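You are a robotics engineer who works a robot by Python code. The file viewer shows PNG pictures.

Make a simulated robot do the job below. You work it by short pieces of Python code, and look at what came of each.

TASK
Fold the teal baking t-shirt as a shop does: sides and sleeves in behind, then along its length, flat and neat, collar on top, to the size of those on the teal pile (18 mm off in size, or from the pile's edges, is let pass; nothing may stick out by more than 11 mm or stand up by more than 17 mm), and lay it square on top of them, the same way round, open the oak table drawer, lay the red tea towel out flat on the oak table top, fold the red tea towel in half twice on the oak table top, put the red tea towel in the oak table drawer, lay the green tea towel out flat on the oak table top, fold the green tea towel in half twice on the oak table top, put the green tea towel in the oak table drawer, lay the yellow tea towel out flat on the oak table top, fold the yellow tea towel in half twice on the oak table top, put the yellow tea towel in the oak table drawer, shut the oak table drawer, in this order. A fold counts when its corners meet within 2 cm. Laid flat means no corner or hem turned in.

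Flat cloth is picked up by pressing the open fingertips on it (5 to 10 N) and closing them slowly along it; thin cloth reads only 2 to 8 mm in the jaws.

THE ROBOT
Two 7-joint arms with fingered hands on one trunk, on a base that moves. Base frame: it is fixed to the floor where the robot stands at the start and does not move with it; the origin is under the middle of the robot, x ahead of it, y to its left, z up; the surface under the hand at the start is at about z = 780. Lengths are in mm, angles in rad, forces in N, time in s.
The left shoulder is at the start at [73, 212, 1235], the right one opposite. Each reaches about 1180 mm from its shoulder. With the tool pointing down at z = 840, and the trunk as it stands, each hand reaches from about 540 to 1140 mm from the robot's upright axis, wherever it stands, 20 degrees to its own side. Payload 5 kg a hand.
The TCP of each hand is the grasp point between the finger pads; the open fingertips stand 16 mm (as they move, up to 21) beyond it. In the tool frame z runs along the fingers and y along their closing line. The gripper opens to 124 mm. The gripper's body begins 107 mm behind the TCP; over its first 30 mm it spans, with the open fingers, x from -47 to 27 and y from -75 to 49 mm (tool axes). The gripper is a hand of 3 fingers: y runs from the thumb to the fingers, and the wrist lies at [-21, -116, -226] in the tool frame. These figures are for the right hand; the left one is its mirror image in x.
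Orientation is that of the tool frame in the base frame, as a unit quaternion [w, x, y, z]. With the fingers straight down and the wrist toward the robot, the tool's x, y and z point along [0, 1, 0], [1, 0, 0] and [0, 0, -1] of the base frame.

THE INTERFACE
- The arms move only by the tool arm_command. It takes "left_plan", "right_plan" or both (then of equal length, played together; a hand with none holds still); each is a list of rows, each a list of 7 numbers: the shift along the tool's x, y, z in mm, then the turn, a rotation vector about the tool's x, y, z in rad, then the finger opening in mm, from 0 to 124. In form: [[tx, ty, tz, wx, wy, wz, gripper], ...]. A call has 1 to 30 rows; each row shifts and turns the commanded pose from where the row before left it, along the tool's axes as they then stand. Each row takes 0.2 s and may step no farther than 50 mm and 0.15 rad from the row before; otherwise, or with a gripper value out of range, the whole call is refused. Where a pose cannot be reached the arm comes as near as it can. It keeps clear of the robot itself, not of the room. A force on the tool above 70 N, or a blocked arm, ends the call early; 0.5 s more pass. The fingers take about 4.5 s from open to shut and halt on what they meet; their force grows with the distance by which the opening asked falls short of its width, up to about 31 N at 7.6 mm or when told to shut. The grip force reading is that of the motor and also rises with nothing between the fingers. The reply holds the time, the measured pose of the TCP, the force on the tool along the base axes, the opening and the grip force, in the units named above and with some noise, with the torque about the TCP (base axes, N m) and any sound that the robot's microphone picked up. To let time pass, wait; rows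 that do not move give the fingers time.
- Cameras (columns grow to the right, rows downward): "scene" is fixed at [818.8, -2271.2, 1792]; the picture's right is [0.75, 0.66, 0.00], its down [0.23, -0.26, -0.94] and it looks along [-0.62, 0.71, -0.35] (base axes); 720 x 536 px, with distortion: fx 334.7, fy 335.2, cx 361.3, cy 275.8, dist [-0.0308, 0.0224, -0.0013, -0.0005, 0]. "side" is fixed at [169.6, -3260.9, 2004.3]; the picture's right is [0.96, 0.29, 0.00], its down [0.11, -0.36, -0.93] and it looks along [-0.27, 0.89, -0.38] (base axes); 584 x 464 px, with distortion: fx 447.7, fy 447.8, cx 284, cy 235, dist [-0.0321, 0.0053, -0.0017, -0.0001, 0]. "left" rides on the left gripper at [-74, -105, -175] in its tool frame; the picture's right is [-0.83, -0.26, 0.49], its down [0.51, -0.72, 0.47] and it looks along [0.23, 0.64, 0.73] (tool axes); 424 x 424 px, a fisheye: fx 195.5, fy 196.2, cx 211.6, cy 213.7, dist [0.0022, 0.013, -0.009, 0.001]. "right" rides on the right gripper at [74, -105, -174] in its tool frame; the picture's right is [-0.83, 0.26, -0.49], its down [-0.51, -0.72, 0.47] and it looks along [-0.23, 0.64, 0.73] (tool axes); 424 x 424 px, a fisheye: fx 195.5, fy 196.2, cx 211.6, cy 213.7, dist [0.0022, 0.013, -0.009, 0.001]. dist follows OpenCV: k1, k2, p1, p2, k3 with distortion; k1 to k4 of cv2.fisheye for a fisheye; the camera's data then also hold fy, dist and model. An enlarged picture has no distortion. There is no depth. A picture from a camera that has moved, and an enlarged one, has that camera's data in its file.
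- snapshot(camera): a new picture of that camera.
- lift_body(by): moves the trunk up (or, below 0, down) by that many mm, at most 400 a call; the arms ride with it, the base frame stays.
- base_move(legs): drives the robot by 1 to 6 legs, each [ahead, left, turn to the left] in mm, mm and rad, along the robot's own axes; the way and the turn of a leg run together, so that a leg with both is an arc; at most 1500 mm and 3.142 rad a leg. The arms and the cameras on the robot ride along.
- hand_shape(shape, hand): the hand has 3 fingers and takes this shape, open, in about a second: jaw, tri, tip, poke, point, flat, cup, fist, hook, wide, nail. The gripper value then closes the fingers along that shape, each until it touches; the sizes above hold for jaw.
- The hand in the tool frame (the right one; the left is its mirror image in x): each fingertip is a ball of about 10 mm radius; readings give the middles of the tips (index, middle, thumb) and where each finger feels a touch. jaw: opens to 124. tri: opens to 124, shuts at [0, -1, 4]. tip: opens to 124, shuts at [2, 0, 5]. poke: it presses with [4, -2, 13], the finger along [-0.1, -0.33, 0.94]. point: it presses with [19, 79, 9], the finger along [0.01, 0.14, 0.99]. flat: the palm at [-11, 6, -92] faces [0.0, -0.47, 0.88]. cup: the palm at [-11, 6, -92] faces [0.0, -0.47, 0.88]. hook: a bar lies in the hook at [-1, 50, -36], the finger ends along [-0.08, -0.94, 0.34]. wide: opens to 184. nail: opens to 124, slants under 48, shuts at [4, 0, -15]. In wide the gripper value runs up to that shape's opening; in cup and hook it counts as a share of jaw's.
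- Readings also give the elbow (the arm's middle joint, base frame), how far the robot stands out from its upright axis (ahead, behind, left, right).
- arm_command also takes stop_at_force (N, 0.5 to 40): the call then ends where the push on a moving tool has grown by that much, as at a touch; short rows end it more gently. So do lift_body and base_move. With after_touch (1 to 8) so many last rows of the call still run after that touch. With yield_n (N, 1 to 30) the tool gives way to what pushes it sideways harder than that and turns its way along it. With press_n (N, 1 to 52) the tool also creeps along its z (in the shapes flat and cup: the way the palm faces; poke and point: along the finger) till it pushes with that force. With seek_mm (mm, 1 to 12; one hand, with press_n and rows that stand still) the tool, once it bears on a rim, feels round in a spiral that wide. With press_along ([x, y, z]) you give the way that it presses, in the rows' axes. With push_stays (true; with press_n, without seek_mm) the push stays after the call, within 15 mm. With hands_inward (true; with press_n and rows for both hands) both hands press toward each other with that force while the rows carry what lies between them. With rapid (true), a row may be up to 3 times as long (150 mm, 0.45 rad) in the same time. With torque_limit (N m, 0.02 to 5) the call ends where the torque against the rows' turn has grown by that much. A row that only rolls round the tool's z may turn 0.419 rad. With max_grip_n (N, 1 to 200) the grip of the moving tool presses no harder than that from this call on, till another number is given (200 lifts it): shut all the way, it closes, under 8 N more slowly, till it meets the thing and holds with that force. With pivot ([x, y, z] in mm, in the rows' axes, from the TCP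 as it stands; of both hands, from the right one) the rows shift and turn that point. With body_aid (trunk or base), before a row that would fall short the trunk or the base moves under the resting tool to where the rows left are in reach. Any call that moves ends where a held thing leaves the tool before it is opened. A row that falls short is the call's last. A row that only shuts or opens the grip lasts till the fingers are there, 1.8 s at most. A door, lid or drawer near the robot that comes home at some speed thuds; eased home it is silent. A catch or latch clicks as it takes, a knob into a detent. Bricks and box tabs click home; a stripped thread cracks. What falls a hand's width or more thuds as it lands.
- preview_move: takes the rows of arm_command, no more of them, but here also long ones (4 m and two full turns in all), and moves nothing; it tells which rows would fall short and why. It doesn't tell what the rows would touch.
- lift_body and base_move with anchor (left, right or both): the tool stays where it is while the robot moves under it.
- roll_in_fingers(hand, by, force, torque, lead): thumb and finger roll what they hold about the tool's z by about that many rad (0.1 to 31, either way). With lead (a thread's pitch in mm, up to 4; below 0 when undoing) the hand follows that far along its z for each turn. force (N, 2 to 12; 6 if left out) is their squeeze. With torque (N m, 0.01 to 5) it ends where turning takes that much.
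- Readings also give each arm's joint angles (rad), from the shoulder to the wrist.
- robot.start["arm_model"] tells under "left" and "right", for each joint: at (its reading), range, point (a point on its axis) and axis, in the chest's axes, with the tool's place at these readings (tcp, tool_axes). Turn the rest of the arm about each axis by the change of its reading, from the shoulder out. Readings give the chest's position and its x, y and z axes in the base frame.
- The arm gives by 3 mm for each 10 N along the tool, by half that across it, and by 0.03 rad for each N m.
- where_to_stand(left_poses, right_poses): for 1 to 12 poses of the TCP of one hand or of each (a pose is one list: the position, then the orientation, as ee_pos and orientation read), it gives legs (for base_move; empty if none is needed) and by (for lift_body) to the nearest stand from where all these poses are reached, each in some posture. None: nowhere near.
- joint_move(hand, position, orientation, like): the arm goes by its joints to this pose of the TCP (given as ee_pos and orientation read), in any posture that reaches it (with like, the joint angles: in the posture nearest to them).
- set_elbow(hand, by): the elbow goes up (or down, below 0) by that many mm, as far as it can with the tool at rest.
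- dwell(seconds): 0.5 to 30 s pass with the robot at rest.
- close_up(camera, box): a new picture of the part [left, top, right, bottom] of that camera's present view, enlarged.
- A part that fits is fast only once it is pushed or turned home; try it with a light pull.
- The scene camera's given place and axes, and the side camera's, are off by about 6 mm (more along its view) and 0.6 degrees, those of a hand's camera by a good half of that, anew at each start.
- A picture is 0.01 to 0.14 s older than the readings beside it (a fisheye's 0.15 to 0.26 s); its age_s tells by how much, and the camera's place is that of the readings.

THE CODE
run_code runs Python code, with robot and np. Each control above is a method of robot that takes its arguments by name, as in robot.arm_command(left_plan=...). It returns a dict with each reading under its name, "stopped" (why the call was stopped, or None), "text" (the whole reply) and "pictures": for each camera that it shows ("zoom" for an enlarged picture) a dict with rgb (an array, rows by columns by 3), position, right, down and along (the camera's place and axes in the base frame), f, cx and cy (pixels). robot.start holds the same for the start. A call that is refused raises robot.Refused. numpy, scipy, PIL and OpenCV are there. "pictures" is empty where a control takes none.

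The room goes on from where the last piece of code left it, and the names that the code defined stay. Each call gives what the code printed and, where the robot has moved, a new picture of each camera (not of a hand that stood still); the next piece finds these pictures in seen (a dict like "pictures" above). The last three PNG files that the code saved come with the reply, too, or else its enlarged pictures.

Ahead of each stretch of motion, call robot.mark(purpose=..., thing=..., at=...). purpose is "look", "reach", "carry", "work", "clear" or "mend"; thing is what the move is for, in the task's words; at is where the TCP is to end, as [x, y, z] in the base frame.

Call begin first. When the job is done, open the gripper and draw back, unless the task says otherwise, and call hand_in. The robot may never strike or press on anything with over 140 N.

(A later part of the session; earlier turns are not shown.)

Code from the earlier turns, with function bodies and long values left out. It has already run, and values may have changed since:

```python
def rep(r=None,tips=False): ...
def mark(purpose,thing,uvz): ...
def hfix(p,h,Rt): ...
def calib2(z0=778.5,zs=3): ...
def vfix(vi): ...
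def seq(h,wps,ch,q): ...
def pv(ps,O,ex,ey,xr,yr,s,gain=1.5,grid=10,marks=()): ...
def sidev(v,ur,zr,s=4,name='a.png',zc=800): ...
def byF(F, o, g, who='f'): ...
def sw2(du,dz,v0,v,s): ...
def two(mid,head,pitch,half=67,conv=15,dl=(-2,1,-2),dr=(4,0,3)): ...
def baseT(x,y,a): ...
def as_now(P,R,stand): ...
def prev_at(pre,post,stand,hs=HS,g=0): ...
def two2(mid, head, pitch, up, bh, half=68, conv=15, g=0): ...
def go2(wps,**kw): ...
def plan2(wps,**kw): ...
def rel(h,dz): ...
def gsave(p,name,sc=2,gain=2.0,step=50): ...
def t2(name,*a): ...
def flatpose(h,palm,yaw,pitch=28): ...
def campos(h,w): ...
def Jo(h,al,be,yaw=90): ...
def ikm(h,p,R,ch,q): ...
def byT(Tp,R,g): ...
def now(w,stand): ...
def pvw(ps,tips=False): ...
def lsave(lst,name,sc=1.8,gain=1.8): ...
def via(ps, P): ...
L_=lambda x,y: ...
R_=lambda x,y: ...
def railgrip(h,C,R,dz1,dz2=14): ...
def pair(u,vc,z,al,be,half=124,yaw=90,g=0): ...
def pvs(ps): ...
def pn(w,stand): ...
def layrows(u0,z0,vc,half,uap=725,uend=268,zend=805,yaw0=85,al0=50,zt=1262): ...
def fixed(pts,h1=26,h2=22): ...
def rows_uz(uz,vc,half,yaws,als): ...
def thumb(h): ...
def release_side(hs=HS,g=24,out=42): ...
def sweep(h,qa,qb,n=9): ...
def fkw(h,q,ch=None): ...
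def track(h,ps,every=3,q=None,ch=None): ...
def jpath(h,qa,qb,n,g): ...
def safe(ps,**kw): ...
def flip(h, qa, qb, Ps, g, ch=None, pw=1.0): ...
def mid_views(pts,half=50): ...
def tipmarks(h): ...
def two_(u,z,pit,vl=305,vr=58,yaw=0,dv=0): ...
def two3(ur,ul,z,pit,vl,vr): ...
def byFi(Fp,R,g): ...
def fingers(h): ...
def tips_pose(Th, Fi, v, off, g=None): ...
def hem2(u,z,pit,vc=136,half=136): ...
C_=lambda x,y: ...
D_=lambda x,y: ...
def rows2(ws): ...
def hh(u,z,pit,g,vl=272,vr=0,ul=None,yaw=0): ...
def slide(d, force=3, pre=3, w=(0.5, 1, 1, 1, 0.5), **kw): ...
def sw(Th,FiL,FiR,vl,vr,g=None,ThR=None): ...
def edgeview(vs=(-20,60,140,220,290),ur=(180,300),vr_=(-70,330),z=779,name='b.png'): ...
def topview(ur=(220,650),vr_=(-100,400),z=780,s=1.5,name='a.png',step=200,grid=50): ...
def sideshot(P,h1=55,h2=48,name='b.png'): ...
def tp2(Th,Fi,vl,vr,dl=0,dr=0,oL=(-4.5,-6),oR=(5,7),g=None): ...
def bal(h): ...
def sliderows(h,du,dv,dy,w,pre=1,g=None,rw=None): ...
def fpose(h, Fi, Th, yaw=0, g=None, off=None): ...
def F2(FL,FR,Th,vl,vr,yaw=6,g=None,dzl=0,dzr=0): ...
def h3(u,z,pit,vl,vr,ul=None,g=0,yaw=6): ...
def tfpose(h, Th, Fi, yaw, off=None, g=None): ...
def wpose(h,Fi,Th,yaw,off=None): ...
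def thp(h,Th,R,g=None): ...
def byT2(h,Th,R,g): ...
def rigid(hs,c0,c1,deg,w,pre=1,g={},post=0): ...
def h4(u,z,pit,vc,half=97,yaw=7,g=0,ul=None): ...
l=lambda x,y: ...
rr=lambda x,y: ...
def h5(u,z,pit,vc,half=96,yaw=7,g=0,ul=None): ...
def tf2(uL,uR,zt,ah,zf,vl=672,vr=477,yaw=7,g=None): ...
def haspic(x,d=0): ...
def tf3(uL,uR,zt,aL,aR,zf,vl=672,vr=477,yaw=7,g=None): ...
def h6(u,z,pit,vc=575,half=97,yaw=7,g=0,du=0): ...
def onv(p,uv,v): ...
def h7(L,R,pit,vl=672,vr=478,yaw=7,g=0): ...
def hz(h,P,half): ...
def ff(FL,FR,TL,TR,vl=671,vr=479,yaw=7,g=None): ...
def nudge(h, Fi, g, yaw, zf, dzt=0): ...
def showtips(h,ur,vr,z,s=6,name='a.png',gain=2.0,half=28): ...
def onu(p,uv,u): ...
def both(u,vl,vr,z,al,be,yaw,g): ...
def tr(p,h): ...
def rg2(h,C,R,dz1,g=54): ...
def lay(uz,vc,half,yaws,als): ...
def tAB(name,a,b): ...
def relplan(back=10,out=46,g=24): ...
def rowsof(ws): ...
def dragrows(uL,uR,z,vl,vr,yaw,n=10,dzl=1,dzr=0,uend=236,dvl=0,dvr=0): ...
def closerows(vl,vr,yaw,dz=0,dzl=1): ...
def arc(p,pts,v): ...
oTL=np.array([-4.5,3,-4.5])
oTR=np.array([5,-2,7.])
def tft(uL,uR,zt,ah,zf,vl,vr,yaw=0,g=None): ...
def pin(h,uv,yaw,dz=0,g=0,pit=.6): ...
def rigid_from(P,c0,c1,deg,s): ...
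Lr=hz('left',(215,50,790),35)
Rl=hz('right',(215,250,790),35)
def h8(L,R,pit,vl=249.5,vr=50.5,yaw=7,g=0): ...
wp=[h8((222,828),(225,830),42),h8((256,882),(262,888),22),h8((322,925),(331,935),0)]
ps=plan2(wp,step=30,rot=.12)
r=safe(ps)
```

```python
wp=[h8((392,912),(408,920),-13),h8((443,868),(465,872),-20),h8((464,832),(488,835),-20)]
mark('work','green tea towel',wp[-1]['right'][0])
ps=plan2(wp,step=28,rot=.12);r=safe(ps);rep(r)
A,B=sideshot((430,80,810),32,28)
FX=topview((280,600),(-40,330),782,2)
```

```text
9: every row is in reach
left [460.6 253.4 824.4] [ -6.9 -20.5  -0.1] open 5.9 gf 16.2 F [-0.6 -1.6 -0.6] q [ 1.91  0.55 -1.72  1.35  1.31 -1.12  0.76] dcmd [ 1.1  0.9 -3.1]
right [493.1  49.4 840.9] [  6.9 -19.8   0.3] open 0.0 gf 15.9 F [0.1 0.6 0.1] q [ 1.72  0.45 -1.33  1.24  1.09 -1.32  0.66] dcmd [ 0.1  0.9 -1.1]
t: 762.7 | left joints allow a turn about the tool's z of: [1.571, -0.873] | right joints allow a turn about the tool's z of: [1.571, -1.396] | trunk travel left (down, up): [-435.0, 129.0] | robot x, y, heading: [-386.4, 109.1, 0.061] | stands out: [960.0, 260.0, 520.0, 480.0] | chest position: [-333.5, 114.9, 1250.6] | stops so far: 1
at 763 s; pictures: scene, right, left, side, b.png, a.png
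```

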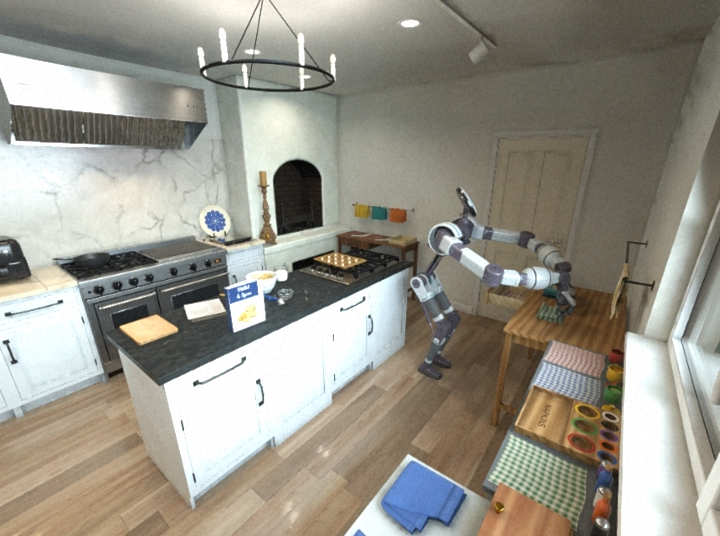

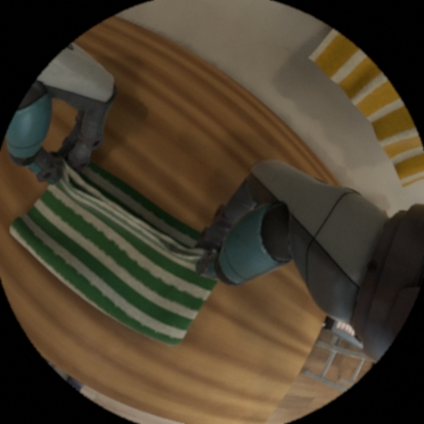

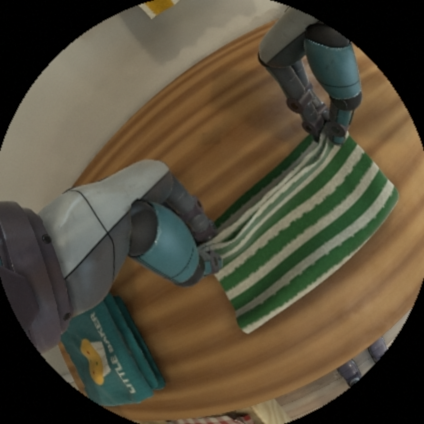

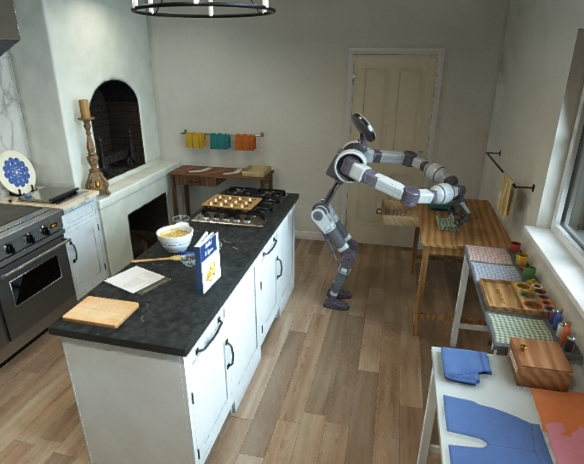

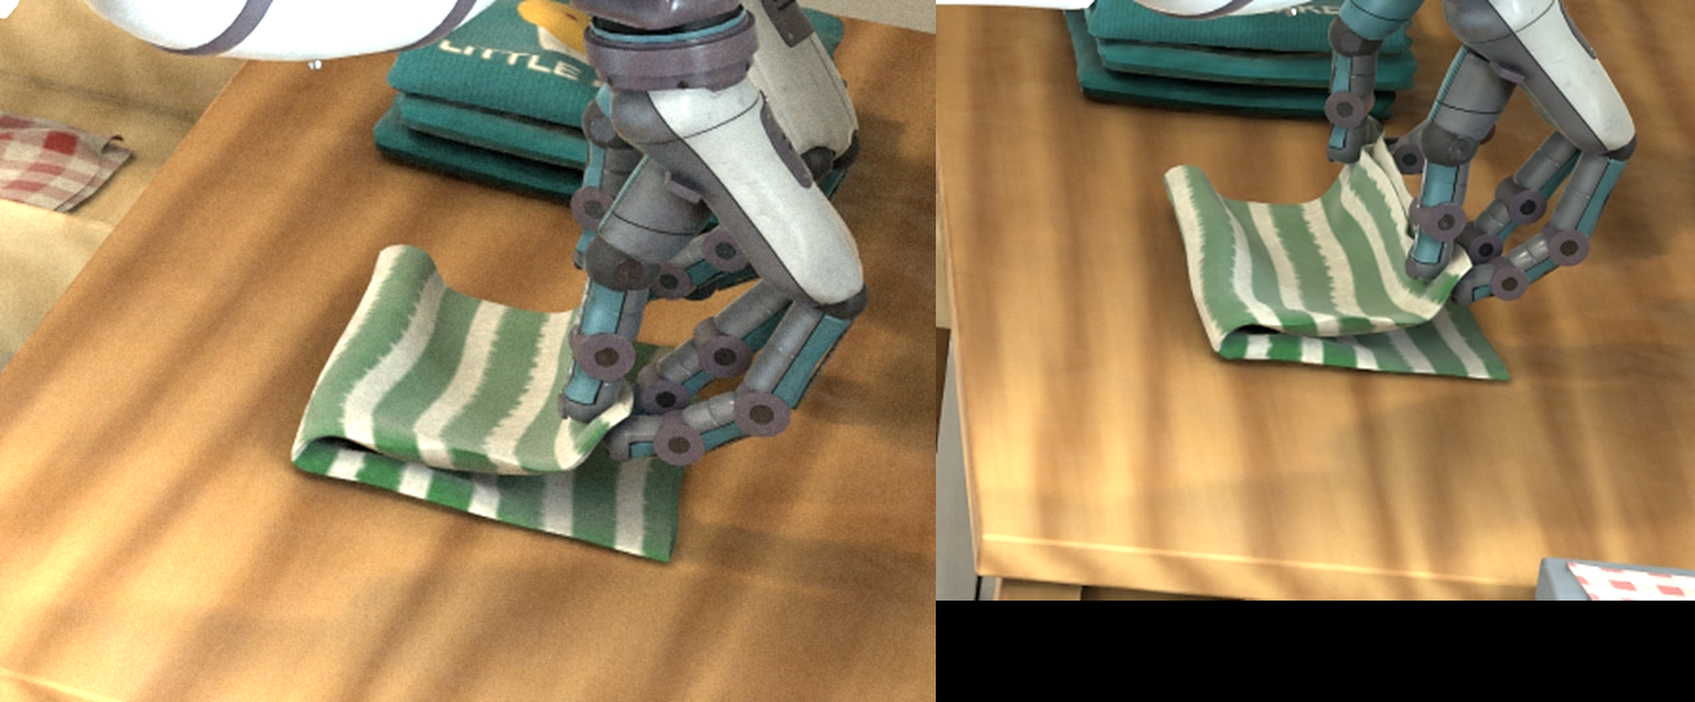

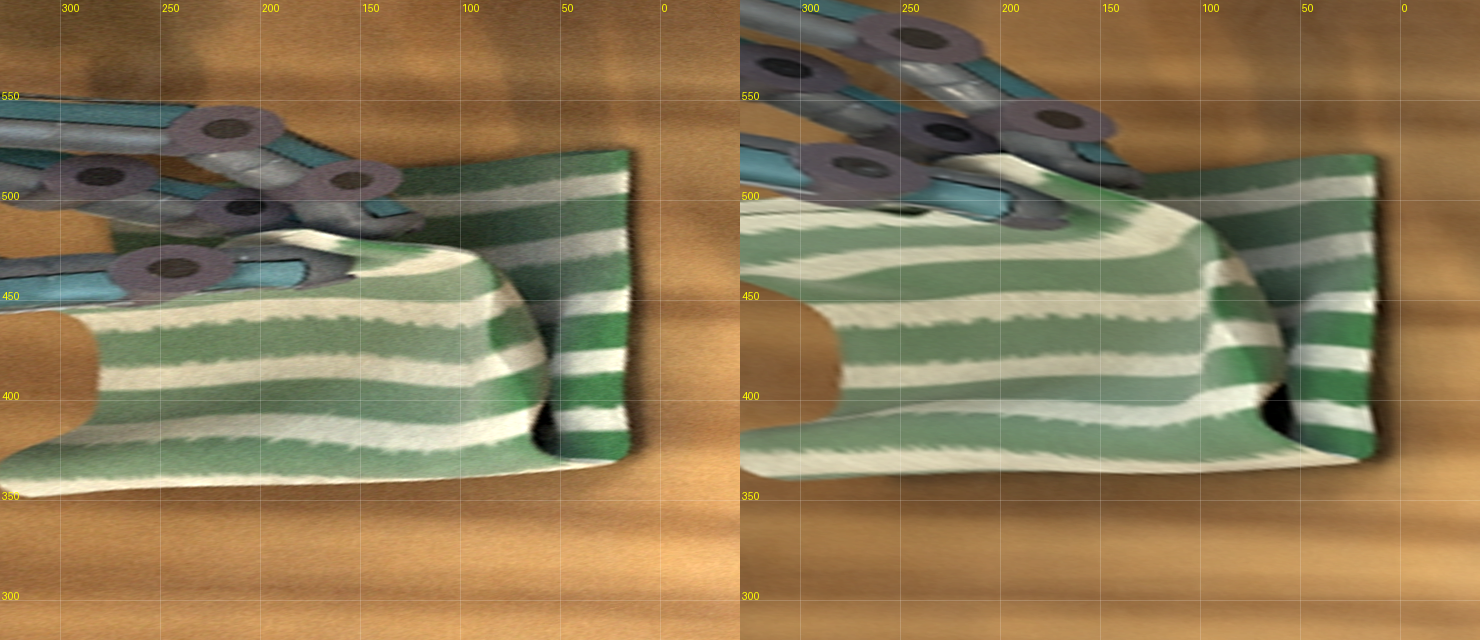

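```python
for n,a,b in [('t7',(357,440),(1272,323)),('t8',(433,457),(1324,331)),('t9',(507,470),(1380,330)),('t10',(570,466),(1428,315)),('t11',(626,408),(1468,268)),('b5',(342,474),(1257,356)),('b4',(408,490),(1309,360)),('b3',(482,510),(1366,366)),('b2',(557,530),(1423,372)),('b1',(629,548),(1478,377)),('bc',(670,560),(1508,379)),('foldR',(294,460),(1221,352)),('foldL',(383,250),(1167,172))]: tAB(n,a,b)
Lr=hz('left',(470,60,810),40);Rl=hz('right',(450,260,810),40)
lsave([Rl,Lr],'a.png',1.8,1.8)
```

```text
t7 [395.8  10.3 805.4] [0.1, 0.1]
t8 [425.5  28.5 797.5] [0.9, 0.9]
t9 [455.2  32.6 798.8] [0.6, 0.6]
t10 [479.1  32.8 809. ] [0.2, 0.2]
t11 [495.8  35.5 839.7] [2.2, 2.2]
b5 [391.4  19.6 782.3] [0.4, 0.4]
b4 [419.   21.1 782. ] [0.4, 0.4]
b3 [449.5  24.3 780. ] [0.5, 0.5]
b2 [480.   27.7 778. ] [0.5, 0.5]
b1 [509.   29.1 777.3] [0.7, 0.7]
bc [525.2  31.7 776. ] [0.2, 0.2]
foldR [371.6  14.1 785.3] [0.6, 0.6]
foldL [358.3 273.4 798.9] [0.0, 0.0]
at 763 s; pictures: a.png
```

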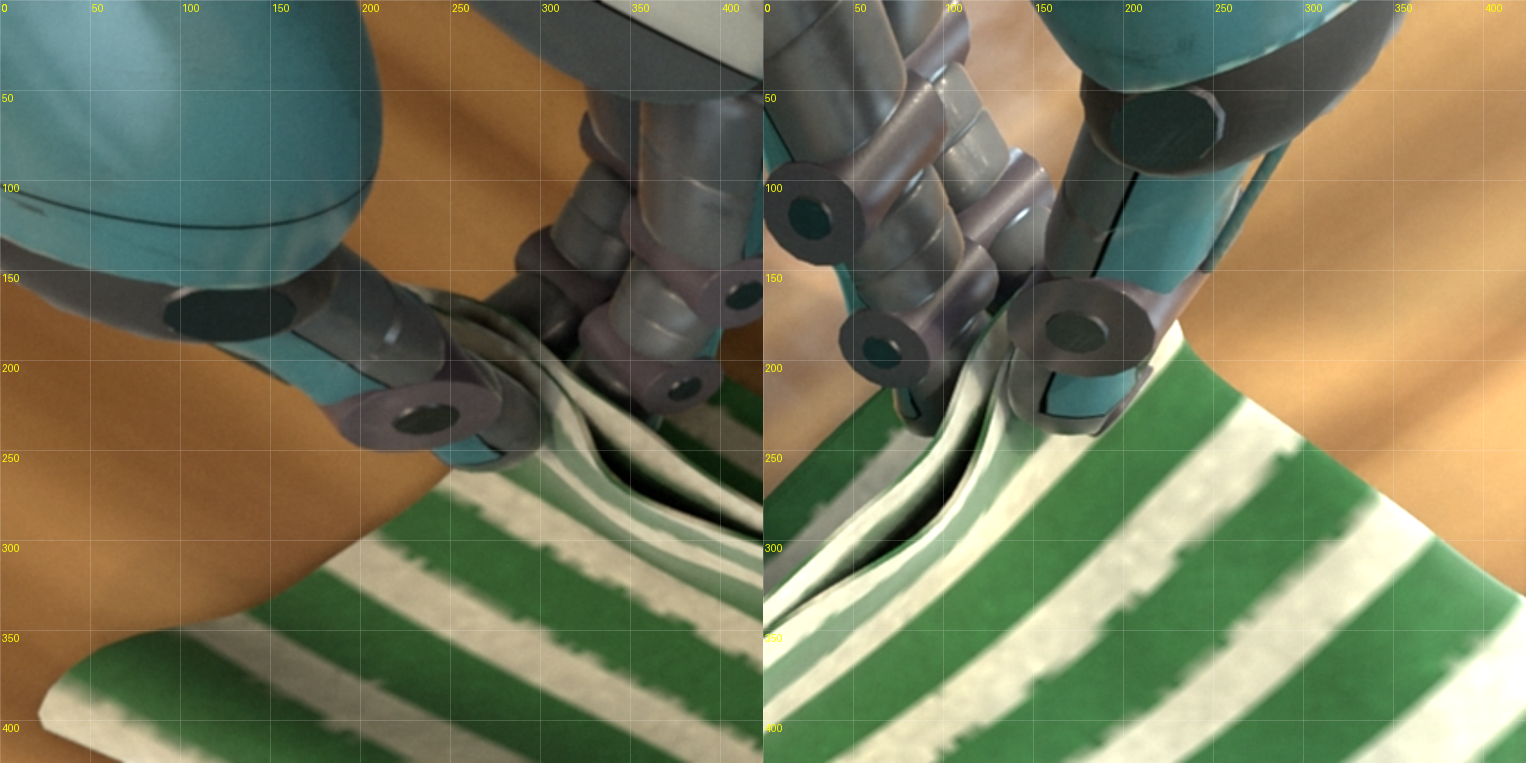

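```python
wp=[h8((472,816),(497,818),-20),h8((476,807),(502,808),-20)]
mark('work','green tea towel',wp[-1]['right'][0])
ps=plan2(wp,n=4);r=safe(ps);rep(r,True)
A,B=sideshot((430,80,800),32,28)
FX=topview((280,600),(-40,330),786,2)
```

```text
4: every row is in reach
left [472.  253.3 799.4] [ -6.9 -20.5  -0.1] open 5.9 gf 16.0 F [ 0.  -1.7 -0.5] q [ 1.89  0.52 -1.71  1.29  1.3  -1.1   0.73] dcmd [ 0.5  0.8 -3.1]
    tips [[-7.7, 10.2, 3.5], [15.7, 10.5, 4.1], [-0.8, -9.7, 2.5]] [[479.4, 244.7, 792.6], [482.2, 267.9, 791.9], [462.0, 253.7, 800.4]]
right [507.1  49.3 814.3] [  6.9 -19.8   0.3] open 0.0 gf 16.2 F [-0.1  0.4  0.4] q [ 1.71  0.42 -1.33  1.16  1.08 -1.29  0.62] dcmd [ 0.1  0.8 -0.7]
    tips [[10.2, 7.6, 6.6], [-15.2, 7.9, 6.1], [0.4, -10.9, 4.6]] [[510.7, 60.1, 805.6], [514.2, 34.9, 805.8], [495.3, 48.3, 813.7]]
t: 764.1 | left joints allow a turn about the tool's z of: [1.571, -0.873] | right joints allow a turn about the tool's z of: [1.396, -1.222] | trunk travel left (down, up): [-430.0, 134.0] | robot x, y, heading: [-386.4, 109.1, 0.061] | stands out: [970.0, 260.0, 500.0, 460.0] | chest position: [-332.3, 114.8, 1244.9] | stops so far: 1
at 764 s; pictures: scene, right, left, side, b.png, a.png
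```

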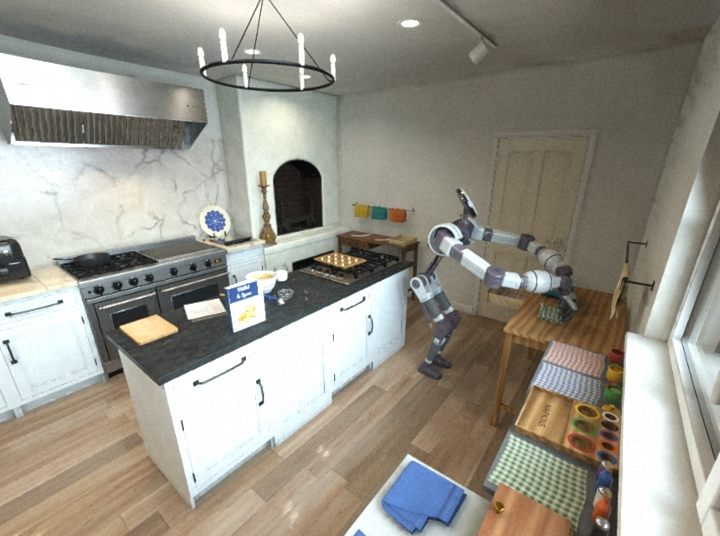

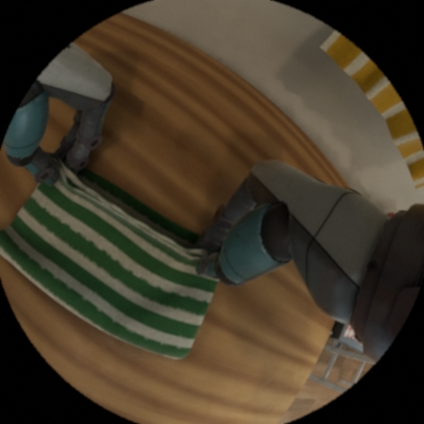

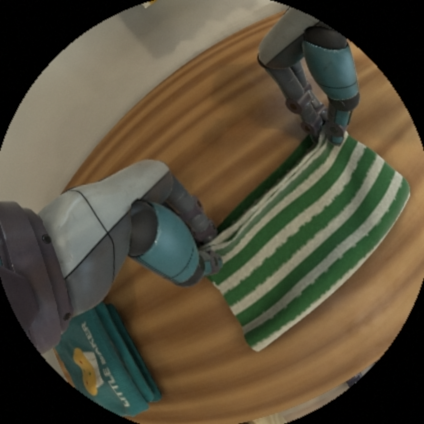

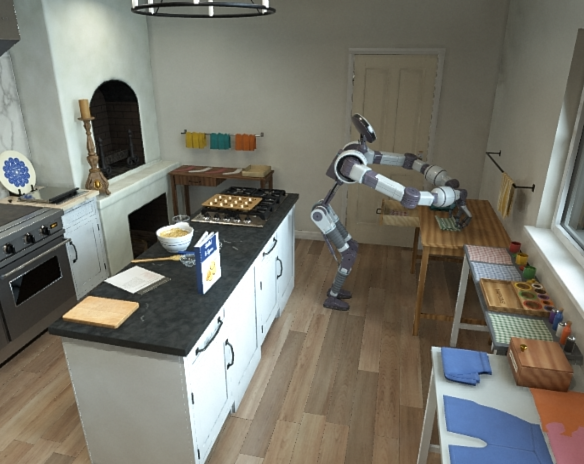

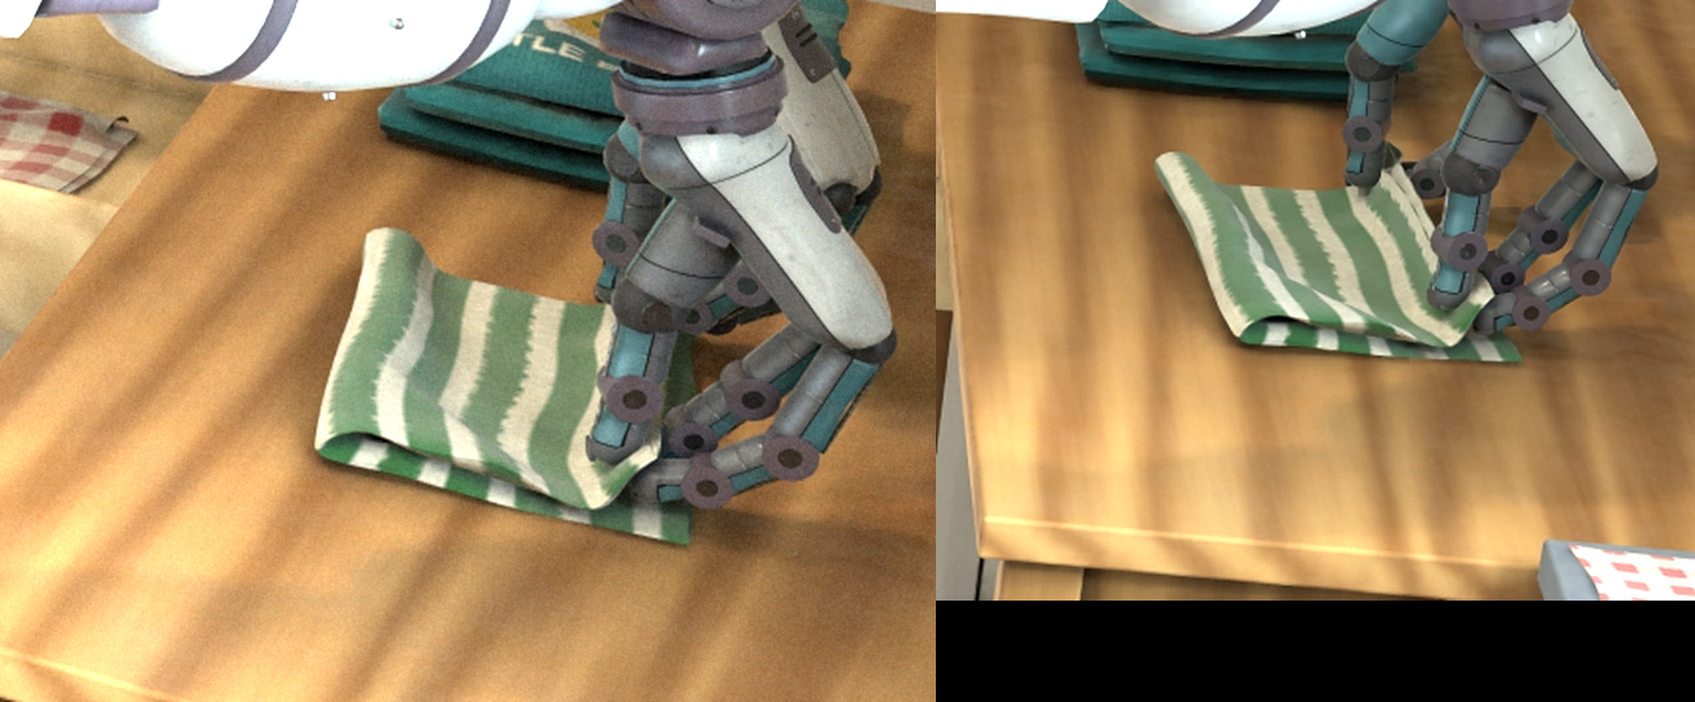

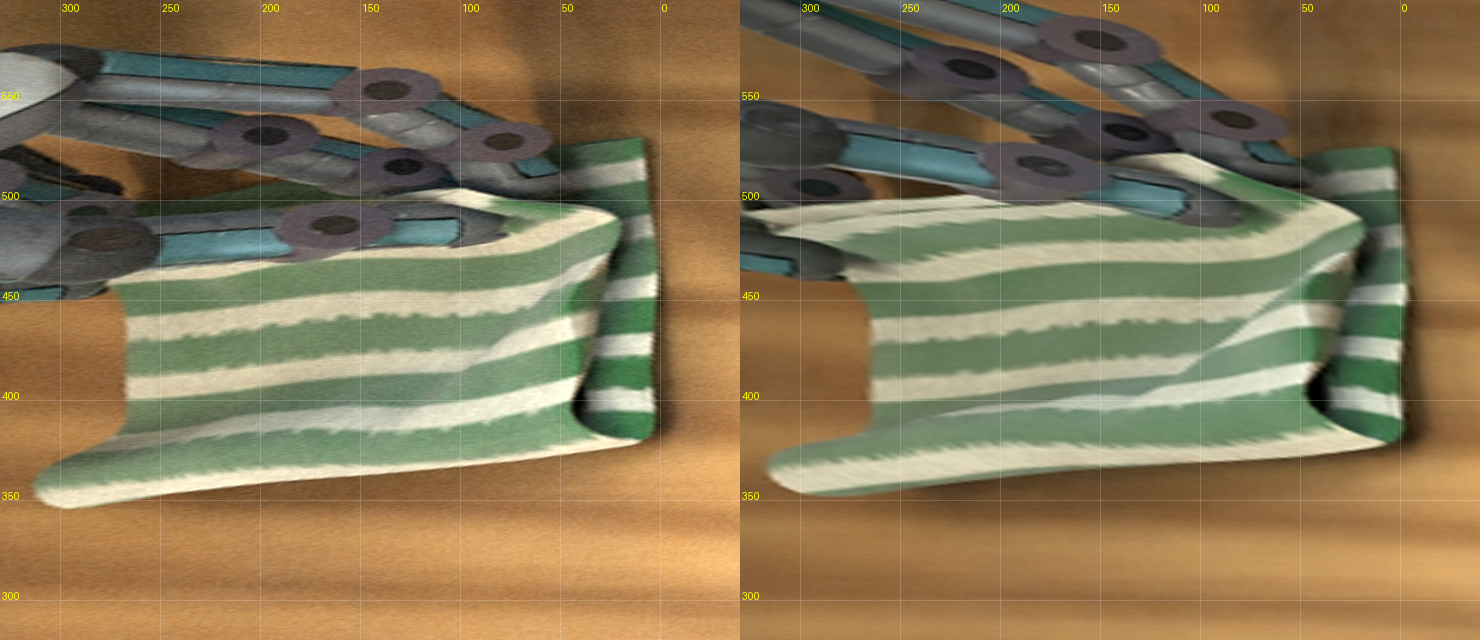

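```python
wp=[tft(467,491,803,30,796.5,250.5,50,7),tft(467,491,799,48,796.5,250.5,50,7),tft(467,491,796.5,62,797.5,250.5,50,7)]
mark('clear','green tea towel',wp[-1]['right'][0])
ps=plan2(wp,n=6);r=safe(ps,max_grip_n=16);rep(r,True)
A,B=sideshot((450,80,800),32,28)
Lr=hz('left',(505,50,790),40);Rl=hz('right',(490,260,790),40)
lsave([Rl,Lr],'a.png',1.8,1.8)
```

```text
6: every row is in reach
left [493.5 250.8 793.5] [-7.1  0.2  0.1] open 36.3 gf 0.1 F [-0.  -0.8 -0.7] q [ 1.86  0.62 -1.74  1.5   0.84 -0.88  1.08] dcmd [ 0.3  1.  -3.2]
    tips [[-8.8, 27.5, 5.6], [15.6, 29.3, 4.7], [-0.3, -28.2, 2.5]] [[519.7, 238.7, 788.0], [524.5, 262.7, 788.9], [465.5, 254.0, 790.9]]
right [527.6  51.8 807.1] [ 6.9  1.1 -0. ] open 31.4 gf 0.2 F [ 0.2 -0.4  0.1] q [ 1.63  0.53 -1.35  1.39  0.73 -1.04  0.87] dcmd [ 0.9  0.1 -1.1]
    tips [[8.3, 25.5, 5.5], [-14.8, 26.9, 5.0], [-0.1, -28.3, 3.3]] [[552.1, 63.1, 802.1], [556.2, 40.4, 802.6], [499.6, 48.4, 803.3]]
t: 765.8 | left joints allow a turn about the tool's z of: [2.094, -2.618] | right joints allow a turn about the tool's z of: [2.094, -1.92] | trunk travel left (down, up): [-430.0, 134.0] | robot x, y, heading: [-386.4, 109.1, 0.061] | stands out: [980.0, 260.0, 550.0, 510.0] | chest position: [-331.8, 114.6, 1245.3] | stops so far: 1
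at 766 s; pictures: scene, right, left, side, b.png, a.png
```

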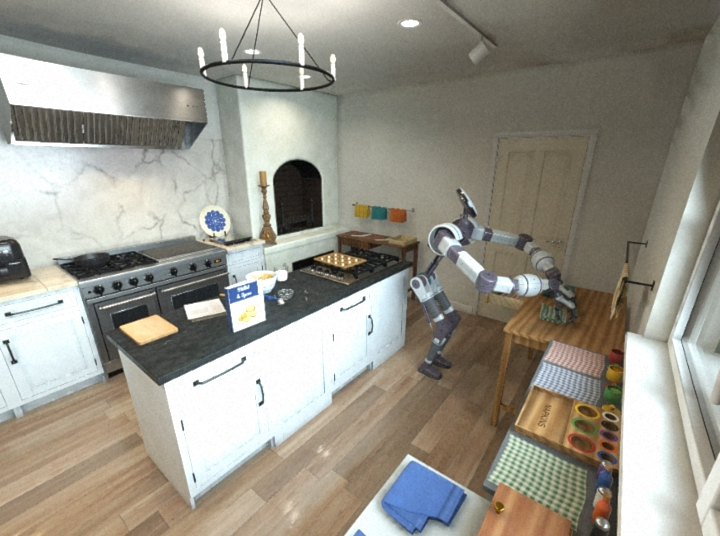

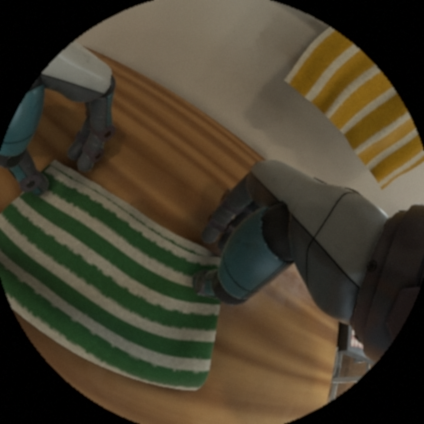

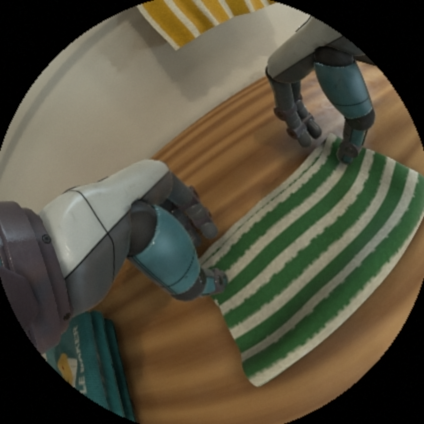

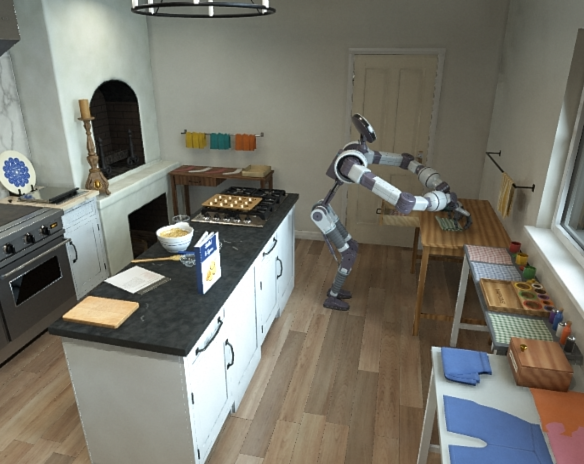

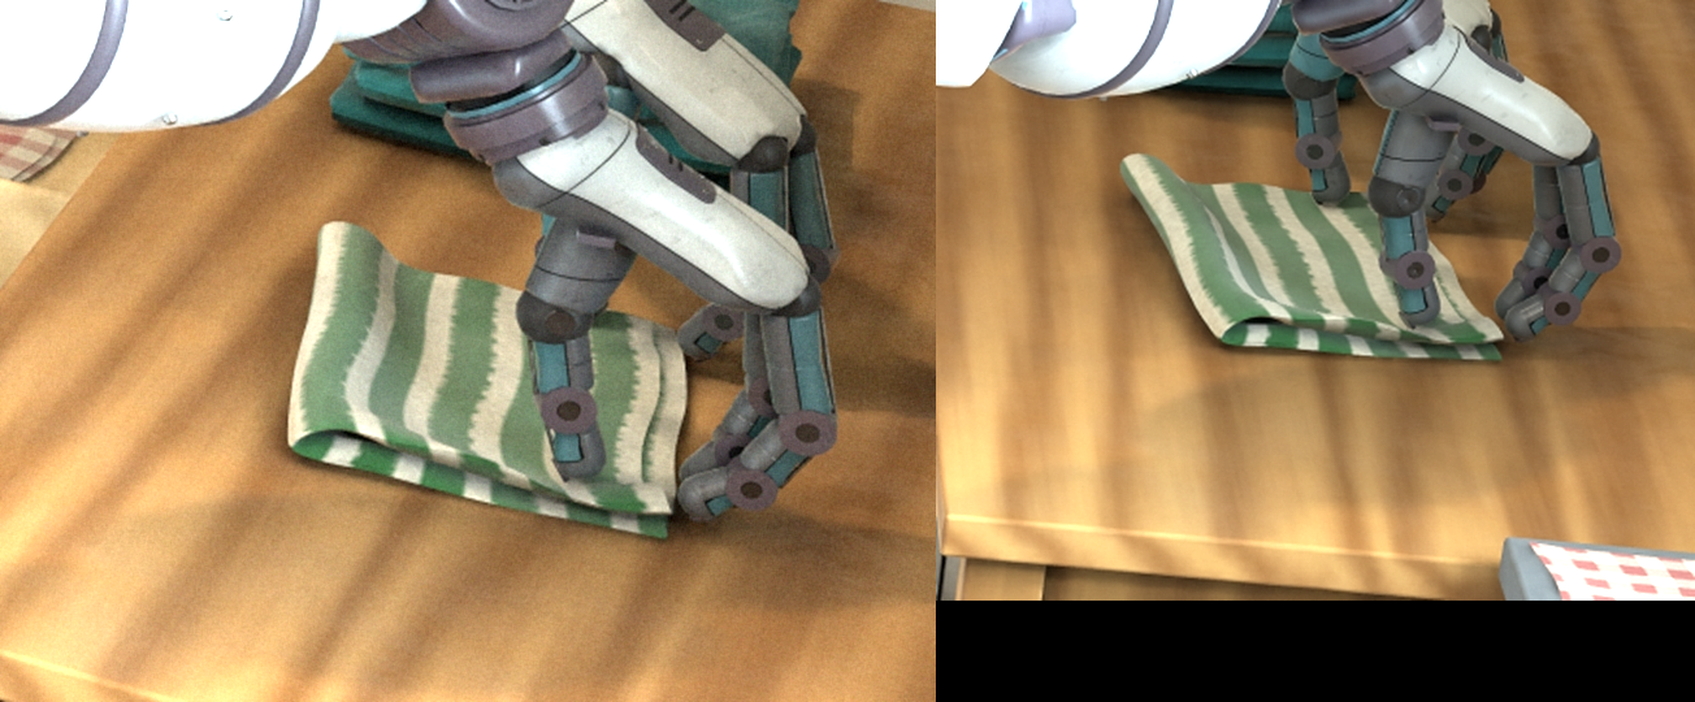

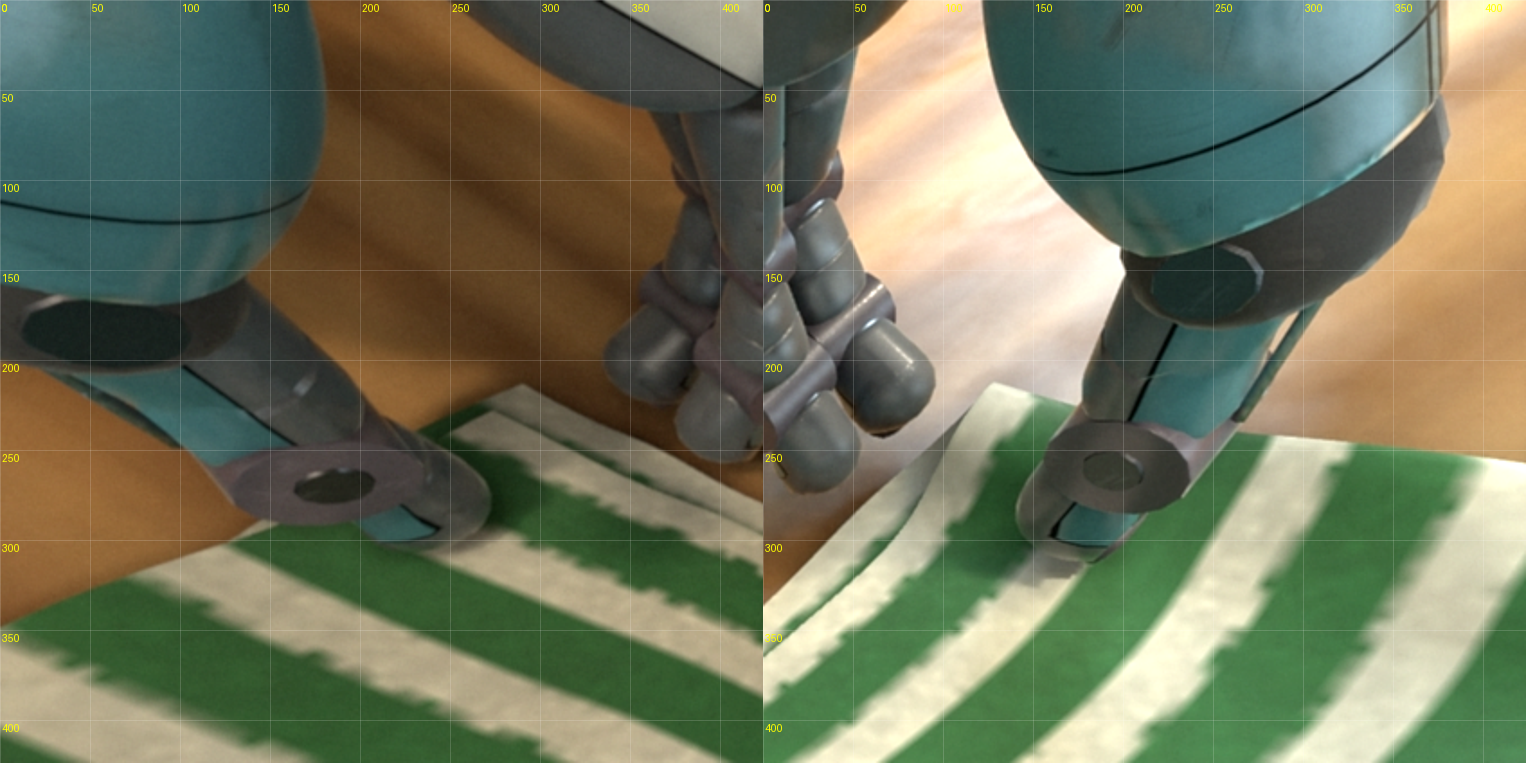

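```python
hov=dict(left=fpose('left',(392,246,832),(332,840),-7),right=fpose('right',(410,48,832),(350,840),7))
up=tft(462,486,822,60,820,250,50,7)
mark('clear','green tea towel',hov['right'][0])
ps=plan2([up,hov],step=30,ts=[0,.35,1]);r=safe(ps);rep(r,True)
A,B=sideshot((450,80,800),32,28)
FX=topview((300,580),(-30,310),786,2.3)
Lr=hz('left',(515,20,790),25);Rl=hz('right',(495,265,790),25)
lsave([Rl,Lr],'c.png',1.8,1.8)
```

```text
11: every row is in reach
left [358.6 253.1 834.4] [-6.9 -7.9 -0. ] open 41.3 gf 0.1 F [-0.3 -0.4 -0.9] q [ 1.92  0.77 -1.75  1.85  0.92 -1.09  1.16] dcmd [ 0.6  0.4 -2.3]
    tips [[-9.4, 28.0, 4.9], [16.2, 29.4, 4.5], [0.0, -30.7, 2.2]] [[384.3, 240.5, 825.7], [388.9, 265.7, 825.9], [328.1, 256.8, 836.4]]
right [386.3  43.1 844.1] [ 6.6 -7.6  0. ] open 40.6 gf 0.0 F [ 0.5 -0.5  0.2] q [ 1.64  0.69 -1.35  1.78  0.83 -1.29  0.99] dcmd [ 0.7  0.7 -1.1]
    tips [[7.8, 29.3, 5.1], [-14.6, 29.5, 5.1], [0.2, -30.3, 3.2]] [[413.6, 54.1, 835.1], [416.3, 31.9, 835.1], [356.0, 39.8, 845.0]]
t: 768.7 | left joints allow a turn about the tool's z of: [3.665, -2.094] | right joints allow a turn about the tool's z of: [2.269, -3.665] | trunk travel left (down, up): [-430.0, 134.0] | robot x, y, heading: [-386.4, 109.1, 0.061] | stands out: [840.0, 260.0, 600.0, 580.0] | chest position: [-331.8, 114.9, 1245.2] | stops so far: 1
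at 769 s; pictures: scene, right, left, side, b.png, a.png, c.png
```

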